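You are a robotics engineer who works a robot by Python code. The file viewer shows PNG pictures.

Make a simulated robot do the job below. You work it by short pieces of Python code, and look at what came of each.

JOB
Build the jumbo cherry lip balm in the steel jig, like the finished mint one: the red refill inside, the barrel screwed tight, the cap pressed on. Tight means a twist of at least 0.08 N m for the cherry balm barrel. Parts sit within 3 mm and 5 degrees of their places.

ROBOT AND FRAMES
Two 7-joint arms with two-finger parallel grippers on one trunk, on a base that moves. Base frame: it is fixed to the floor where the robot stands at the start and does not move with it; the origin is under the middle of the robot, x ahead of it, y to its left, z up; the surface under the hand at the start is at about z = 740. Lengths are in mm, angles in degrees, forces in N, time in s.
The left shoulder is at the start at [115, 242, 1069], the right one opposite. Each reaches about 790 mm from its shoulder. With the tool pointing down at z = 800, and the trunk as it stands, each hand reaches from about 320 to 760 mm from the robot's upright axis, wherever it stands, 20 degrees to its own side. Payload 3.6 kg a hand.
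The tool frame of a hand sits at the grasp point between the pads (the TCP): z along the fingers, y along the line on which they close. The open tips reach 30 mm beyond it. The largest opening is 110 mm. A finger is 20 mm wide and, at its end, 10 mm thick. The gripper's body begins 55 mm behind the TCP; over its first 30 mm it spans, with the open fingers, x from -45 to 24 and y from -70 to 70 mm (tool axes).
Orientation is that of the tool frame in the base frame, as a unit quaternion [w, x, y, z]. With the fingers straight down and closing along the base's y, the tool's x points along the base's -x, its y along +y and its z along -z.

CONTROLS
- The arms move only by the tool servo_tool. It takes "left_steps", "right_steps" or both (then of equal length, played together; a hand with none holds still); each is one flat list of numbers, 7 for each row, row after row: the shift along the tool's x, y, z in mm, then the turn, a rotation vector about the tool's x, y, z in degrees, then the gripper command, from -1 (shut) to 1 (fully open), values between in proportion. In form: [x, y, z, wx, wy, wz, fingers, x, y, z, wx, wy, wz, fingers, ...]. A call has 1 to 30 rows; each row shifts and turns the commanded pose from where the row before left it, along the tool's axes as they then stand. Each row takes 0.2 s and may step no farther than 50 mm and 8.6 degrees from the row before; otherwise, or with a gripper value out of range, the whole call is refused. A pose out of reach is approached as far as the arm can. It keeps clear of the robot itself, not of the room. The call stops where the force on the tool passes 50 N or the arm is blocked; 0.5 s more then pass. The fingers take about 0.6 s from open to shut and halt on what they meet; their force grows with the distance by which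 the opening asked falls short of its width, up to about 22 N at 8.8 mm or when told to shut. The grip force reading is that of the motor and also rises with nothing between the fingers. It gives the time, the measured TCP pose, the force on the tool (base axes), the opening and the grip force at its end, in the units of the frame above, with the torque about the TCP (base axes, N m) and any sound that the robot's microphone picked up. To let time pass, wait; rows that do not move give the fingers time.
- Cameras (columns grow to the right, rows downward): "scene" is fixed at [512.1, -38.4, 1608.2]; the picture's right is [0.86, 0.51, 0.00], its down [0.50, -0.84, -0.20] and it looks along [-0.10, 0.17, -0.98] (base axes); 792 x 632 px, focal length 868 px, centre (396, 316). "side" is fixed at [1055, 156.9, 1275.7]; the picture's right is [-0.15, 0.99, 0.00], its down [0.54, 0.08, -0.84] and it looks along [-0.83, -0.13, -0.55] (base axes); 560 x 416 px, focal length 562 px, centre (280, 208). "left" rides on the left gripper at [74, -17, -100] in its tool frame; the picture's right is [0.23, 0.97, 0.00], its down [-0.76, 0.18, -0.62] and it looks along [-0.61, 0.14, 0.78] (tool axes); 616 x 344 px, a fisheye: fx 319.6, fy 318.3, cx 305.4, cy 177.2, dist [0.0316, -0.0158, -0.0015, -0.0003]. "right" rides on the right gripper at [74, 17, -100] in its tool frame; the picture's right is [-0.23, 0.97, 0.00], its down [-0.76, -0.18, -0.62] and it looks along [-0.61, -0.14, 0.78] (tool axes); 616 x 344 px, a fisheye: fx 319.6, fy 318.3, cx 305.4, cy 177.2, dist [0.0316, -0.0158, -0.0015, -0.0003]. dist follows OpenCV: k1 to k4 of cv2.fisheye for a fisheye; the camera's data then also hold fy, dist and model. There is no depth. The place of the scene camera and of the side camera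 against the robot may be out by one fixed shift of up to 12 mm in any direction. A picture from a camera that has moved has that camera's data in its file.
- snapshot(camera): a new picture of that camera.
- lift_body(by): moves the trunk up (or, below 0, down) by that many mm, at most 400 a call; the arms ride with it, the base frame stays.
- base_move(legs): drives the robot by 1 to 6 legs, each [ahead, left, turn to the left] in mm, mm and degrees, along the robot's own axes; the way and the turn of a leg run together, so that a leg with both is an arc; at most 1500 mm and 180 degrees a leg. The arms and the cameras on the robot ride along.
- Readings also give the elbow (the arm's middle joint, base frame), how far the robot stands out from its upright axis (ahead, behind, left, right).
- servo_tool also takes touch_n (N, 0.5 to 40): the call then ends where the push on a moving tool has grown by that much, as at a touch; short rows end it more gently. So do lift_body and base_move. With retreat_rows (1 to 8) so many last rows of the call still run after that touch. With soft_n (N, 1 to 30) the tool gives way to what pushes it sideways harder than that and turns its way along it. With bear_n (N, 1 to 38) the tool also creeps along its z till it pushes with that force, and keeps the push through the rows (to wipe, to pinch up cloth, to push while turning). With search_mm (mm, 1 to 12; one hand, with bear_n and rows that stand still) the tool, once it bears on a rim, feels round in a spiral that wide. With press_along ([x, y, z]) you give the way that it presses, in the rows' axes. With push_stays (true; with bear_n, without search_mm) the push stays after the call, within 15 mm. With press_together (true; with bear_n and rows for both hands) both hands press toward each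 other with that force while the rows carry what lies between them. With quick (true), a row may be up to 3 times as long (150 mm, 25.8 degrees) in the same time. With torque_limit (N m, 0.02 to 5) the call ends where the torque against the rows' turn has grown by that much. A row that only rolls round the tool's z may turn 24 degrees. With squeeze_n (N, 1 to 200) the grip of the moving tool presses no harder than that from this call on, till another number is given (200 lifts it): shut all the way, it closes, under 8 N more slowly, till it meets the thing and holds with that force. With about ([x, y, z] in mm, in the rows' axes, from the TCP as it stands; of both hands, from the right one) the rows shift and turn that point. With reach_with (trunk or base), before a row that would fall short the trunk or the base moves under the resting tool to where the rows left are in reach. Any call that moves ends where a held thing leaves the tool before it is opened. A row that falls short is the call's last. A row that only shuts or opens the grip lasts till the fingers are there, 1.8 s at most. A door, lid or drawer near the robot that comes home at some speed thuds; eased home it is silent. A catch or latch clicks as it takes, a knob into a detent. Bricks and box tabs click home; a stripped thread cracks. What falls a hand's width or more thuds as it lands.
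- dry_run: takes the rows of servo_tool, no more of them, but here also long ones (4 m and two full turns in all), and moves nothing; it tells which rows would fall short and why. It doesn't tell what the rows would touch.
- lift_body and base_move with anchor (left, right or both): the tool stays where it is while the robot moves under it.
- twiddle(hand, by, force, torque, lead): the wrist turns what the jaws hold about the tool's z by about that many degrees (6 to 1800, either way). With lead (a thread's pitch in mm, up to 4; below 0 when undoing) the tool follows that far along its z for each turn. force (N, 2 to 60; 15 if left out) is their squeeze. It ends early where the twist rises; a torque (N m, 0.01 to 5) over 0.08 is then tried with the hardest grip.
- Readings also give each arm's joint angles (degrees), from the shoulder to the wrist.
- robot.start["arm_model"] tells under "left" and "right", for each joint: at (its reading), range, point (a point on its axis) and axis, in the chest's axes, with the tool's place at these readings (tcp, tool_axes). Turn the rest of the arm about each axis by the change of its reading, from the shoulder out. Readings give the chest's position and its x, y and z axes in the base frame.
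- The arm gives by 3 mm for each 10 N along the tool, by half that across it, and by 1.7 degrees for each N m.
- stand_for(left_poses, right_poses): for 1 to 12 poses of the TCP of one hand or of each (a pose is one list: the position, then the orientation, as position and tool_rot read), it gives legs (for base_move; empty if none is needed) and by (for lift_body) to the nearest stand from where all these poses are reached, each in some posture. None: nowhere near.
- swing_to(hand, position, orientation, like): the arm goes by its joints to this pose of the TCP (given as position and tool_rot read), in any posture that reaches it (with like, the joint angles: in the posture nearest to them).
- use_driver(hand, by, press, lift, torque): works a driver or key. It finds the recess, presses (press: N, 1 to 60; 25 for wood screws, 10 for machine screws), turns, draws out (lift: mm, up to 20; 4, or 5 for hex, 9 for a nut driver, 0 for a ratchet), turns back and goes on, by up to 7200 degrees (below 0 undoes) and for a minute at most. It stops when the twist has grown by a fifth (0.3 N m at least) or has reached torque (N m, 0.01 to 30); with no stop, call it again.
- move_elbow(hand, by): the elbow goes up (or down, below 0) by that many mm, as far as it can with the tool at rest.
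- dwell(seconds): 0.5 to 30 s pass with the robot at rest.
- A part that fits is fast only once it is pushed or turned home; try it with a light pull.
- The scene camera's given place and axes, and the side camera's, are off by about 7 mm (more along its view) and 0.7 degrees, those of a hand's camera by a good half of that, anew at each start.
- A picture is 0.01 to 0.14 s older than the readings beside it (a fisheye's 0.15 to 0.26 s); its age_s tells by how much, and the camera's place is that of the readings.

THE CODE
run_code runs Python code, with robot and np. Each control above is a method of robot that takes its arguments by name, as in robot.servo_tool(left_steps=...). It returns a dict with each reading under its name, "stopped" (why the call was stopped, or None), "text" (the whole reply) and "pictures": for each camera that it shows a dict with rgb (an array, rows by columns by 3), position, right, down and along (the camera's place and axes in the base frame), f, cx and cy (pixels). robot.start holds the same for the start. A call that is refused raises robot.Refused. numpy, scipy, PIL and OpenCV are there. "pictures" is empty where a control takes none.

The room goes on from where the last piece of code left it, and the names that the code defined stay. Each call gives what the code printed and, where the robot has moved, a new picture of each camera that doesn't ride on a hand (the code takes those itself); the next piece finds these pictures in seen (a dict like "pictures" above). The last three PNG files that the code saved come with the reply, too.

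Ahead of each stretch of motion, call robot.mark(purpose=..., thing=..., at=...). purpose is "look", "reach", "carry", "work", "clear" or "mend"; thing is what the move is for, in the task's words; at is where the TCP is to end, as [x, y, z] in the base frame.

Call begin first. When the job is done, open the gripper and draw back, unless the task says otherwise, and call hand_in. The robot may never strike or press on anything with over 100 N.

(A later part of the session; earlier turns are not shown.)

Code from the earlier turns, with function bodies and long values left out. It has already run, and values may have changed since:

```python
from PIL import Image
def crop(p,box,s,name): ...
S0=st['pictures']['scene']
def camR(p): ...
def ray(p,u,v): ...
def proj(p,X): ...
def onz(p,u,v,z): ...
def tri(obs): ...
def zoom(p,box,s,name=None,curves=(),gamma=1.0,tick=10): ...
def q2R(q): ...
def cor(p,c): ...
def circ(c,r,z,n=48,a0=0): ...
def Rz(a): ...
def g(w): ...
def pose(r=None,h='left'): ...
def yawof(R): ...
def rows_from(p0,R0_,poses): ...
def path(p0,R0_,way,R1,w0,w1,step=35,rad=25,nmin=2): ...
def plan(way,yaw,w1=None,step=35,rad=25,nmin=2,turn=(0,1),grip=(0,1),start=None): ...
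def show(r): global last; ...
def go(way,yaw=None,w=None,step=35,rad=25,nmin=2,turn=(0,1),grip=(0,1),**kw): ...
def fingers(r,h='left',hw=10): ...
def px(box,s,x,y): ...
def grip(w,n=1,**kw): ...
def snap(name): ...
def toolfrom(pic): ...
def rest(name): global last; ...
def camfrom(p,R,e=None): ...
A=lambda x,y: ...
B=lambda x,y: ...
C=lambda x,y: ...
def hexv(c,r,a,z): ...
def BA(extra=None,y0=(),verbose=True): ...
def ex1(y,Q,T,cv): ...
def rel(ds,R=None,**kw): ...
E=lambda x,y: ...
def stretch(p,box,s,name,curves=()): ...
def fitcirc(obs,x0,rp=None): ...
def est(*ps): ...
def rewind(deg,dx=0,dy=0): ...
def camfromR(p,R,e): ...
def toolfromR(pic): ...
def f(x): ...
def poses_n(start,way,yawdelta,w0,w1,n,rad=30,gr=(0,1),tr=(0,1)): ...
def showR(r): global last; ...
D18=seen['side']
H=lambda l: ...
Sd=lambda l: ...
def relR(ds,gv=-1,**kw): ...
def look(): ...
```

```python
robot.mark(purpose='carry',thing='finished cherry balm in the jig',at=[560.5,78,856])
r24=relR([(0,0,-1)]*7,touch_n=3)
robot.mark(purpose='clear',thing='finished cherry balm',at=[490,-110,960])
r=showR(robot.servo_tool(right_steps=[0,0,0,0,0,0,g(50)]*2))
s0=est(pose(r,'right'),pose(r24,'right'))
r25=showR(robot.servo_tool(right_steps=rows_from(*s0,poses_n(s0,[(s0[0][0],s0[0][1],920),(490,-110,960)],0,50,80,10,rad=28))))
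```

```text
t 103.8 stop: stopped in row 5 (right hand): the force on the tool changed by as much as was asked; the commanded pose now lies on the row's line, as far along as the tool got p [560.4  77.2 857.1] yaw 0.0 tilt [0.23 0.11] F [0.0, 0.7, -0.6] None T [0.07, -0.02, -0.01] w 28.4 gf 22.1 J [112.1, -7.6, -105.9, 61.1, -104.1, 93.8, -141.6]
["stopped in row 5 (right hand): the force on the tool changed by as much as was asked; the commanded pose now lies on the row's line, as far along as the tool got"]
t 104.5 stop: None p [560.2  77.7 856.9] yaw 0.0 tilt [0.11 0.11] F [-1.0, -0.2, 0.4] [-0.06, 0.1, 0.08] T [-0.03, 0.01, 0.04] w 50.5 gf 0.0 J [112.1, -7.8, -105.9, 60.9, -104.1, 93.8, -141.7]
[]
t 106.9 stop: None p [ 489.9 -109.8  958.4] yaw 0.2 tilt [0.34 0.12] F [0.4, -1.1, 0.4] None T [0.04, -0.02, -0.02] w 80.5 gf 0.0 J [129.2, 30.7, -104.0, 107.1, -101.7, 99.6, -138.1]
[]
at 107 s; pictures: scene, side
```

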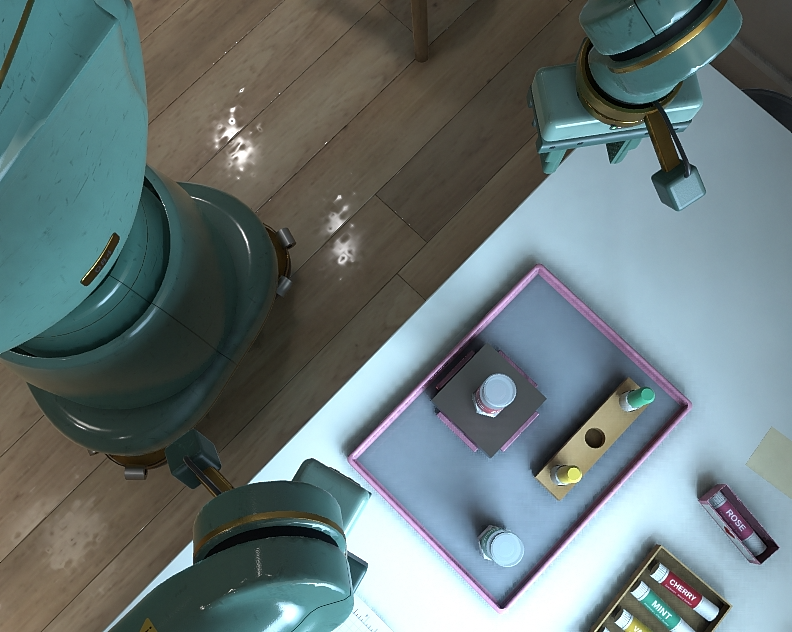

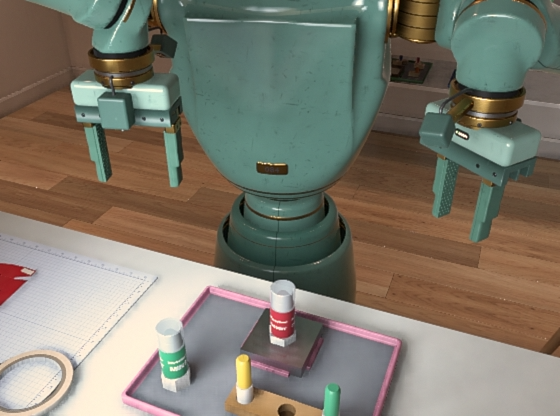

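```python
Df=cor(seen['side'],'side'); Sf=cor(seen['scene'],'scene')
zoom(Df,(140,265,410,416),5,'a.png')
i1=zoom(S0,(340,255,700,615),2,tick=50); i2=zoom(Sf,(340,255,700,615),2,None,[circ((561.3,78.5),14.5,838.5)],tick=50)
im=Image.new('RGB',(1440,720)); im.paste(i1,(0,0)); im.paste(i2,(720,0)); im.save('b.png')
for D in(D18,Df): print(np.asarray(D['rgb']).astype(float)[333:348,280:283].mean(1)[:,1].round(0))
```

```text
[ 58.  57.  57.  58.  64. 119. 211. 238. 226. 220. 221. 223. 218. 131.
  91.]
[ 58.  58.  58.  57.  64. 119. 212. 236. 226. 220. 221. 221. 217. 130.
  92.]
at 107 s; pictures: a.png, b.png
```

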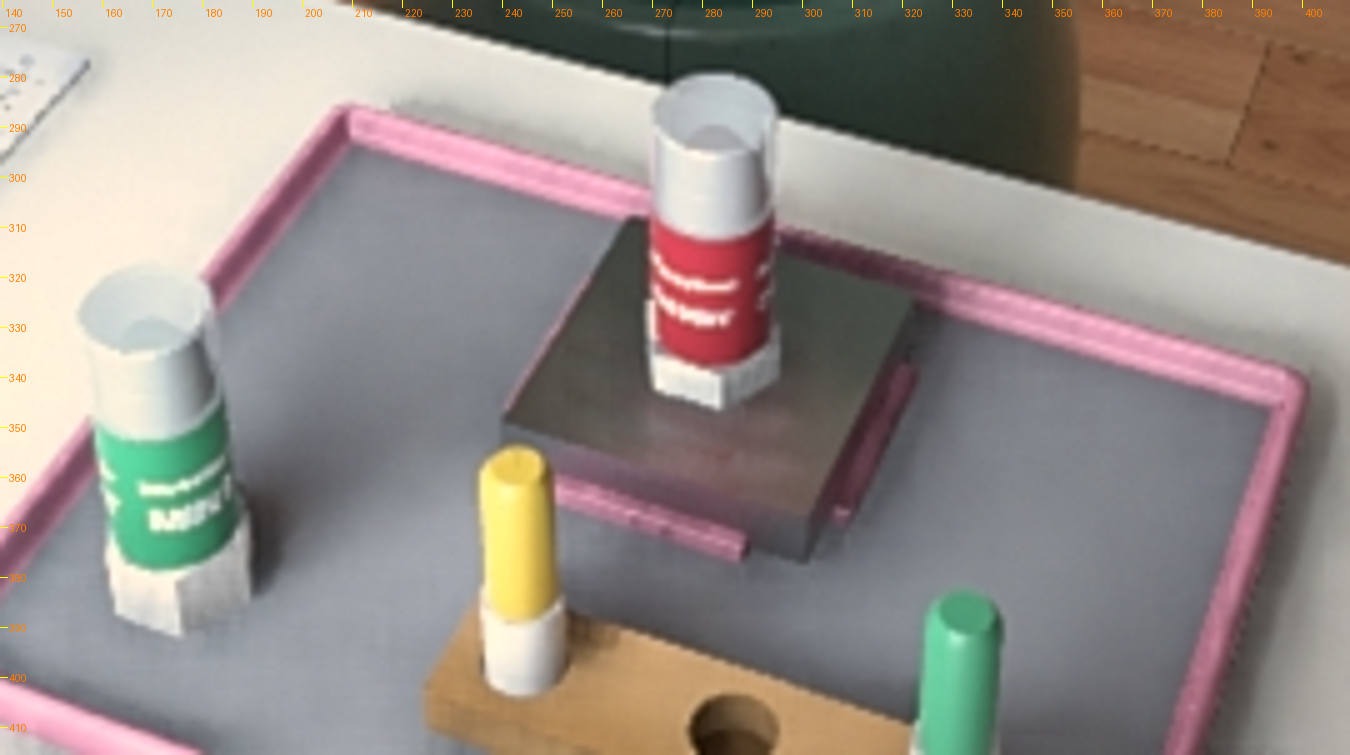

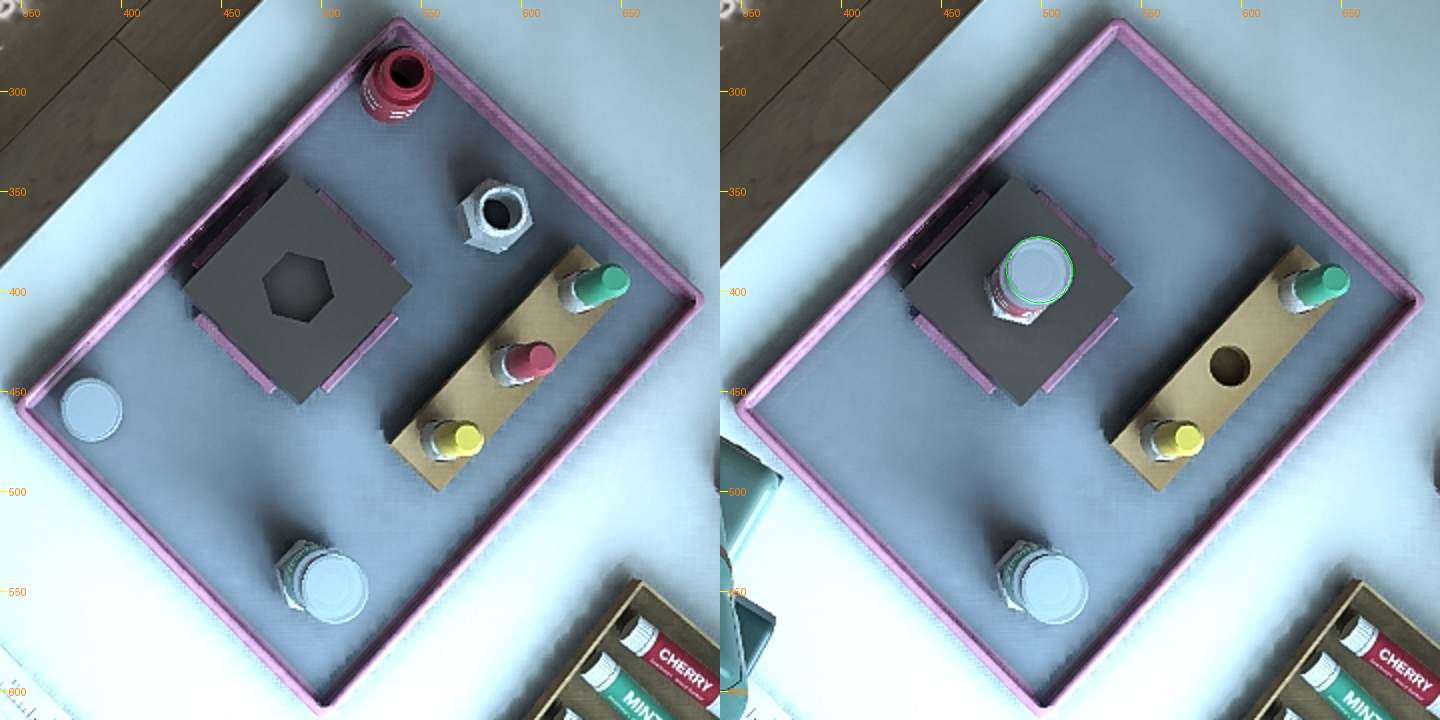

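Request:
hand_in()

```text
Handed in.
```

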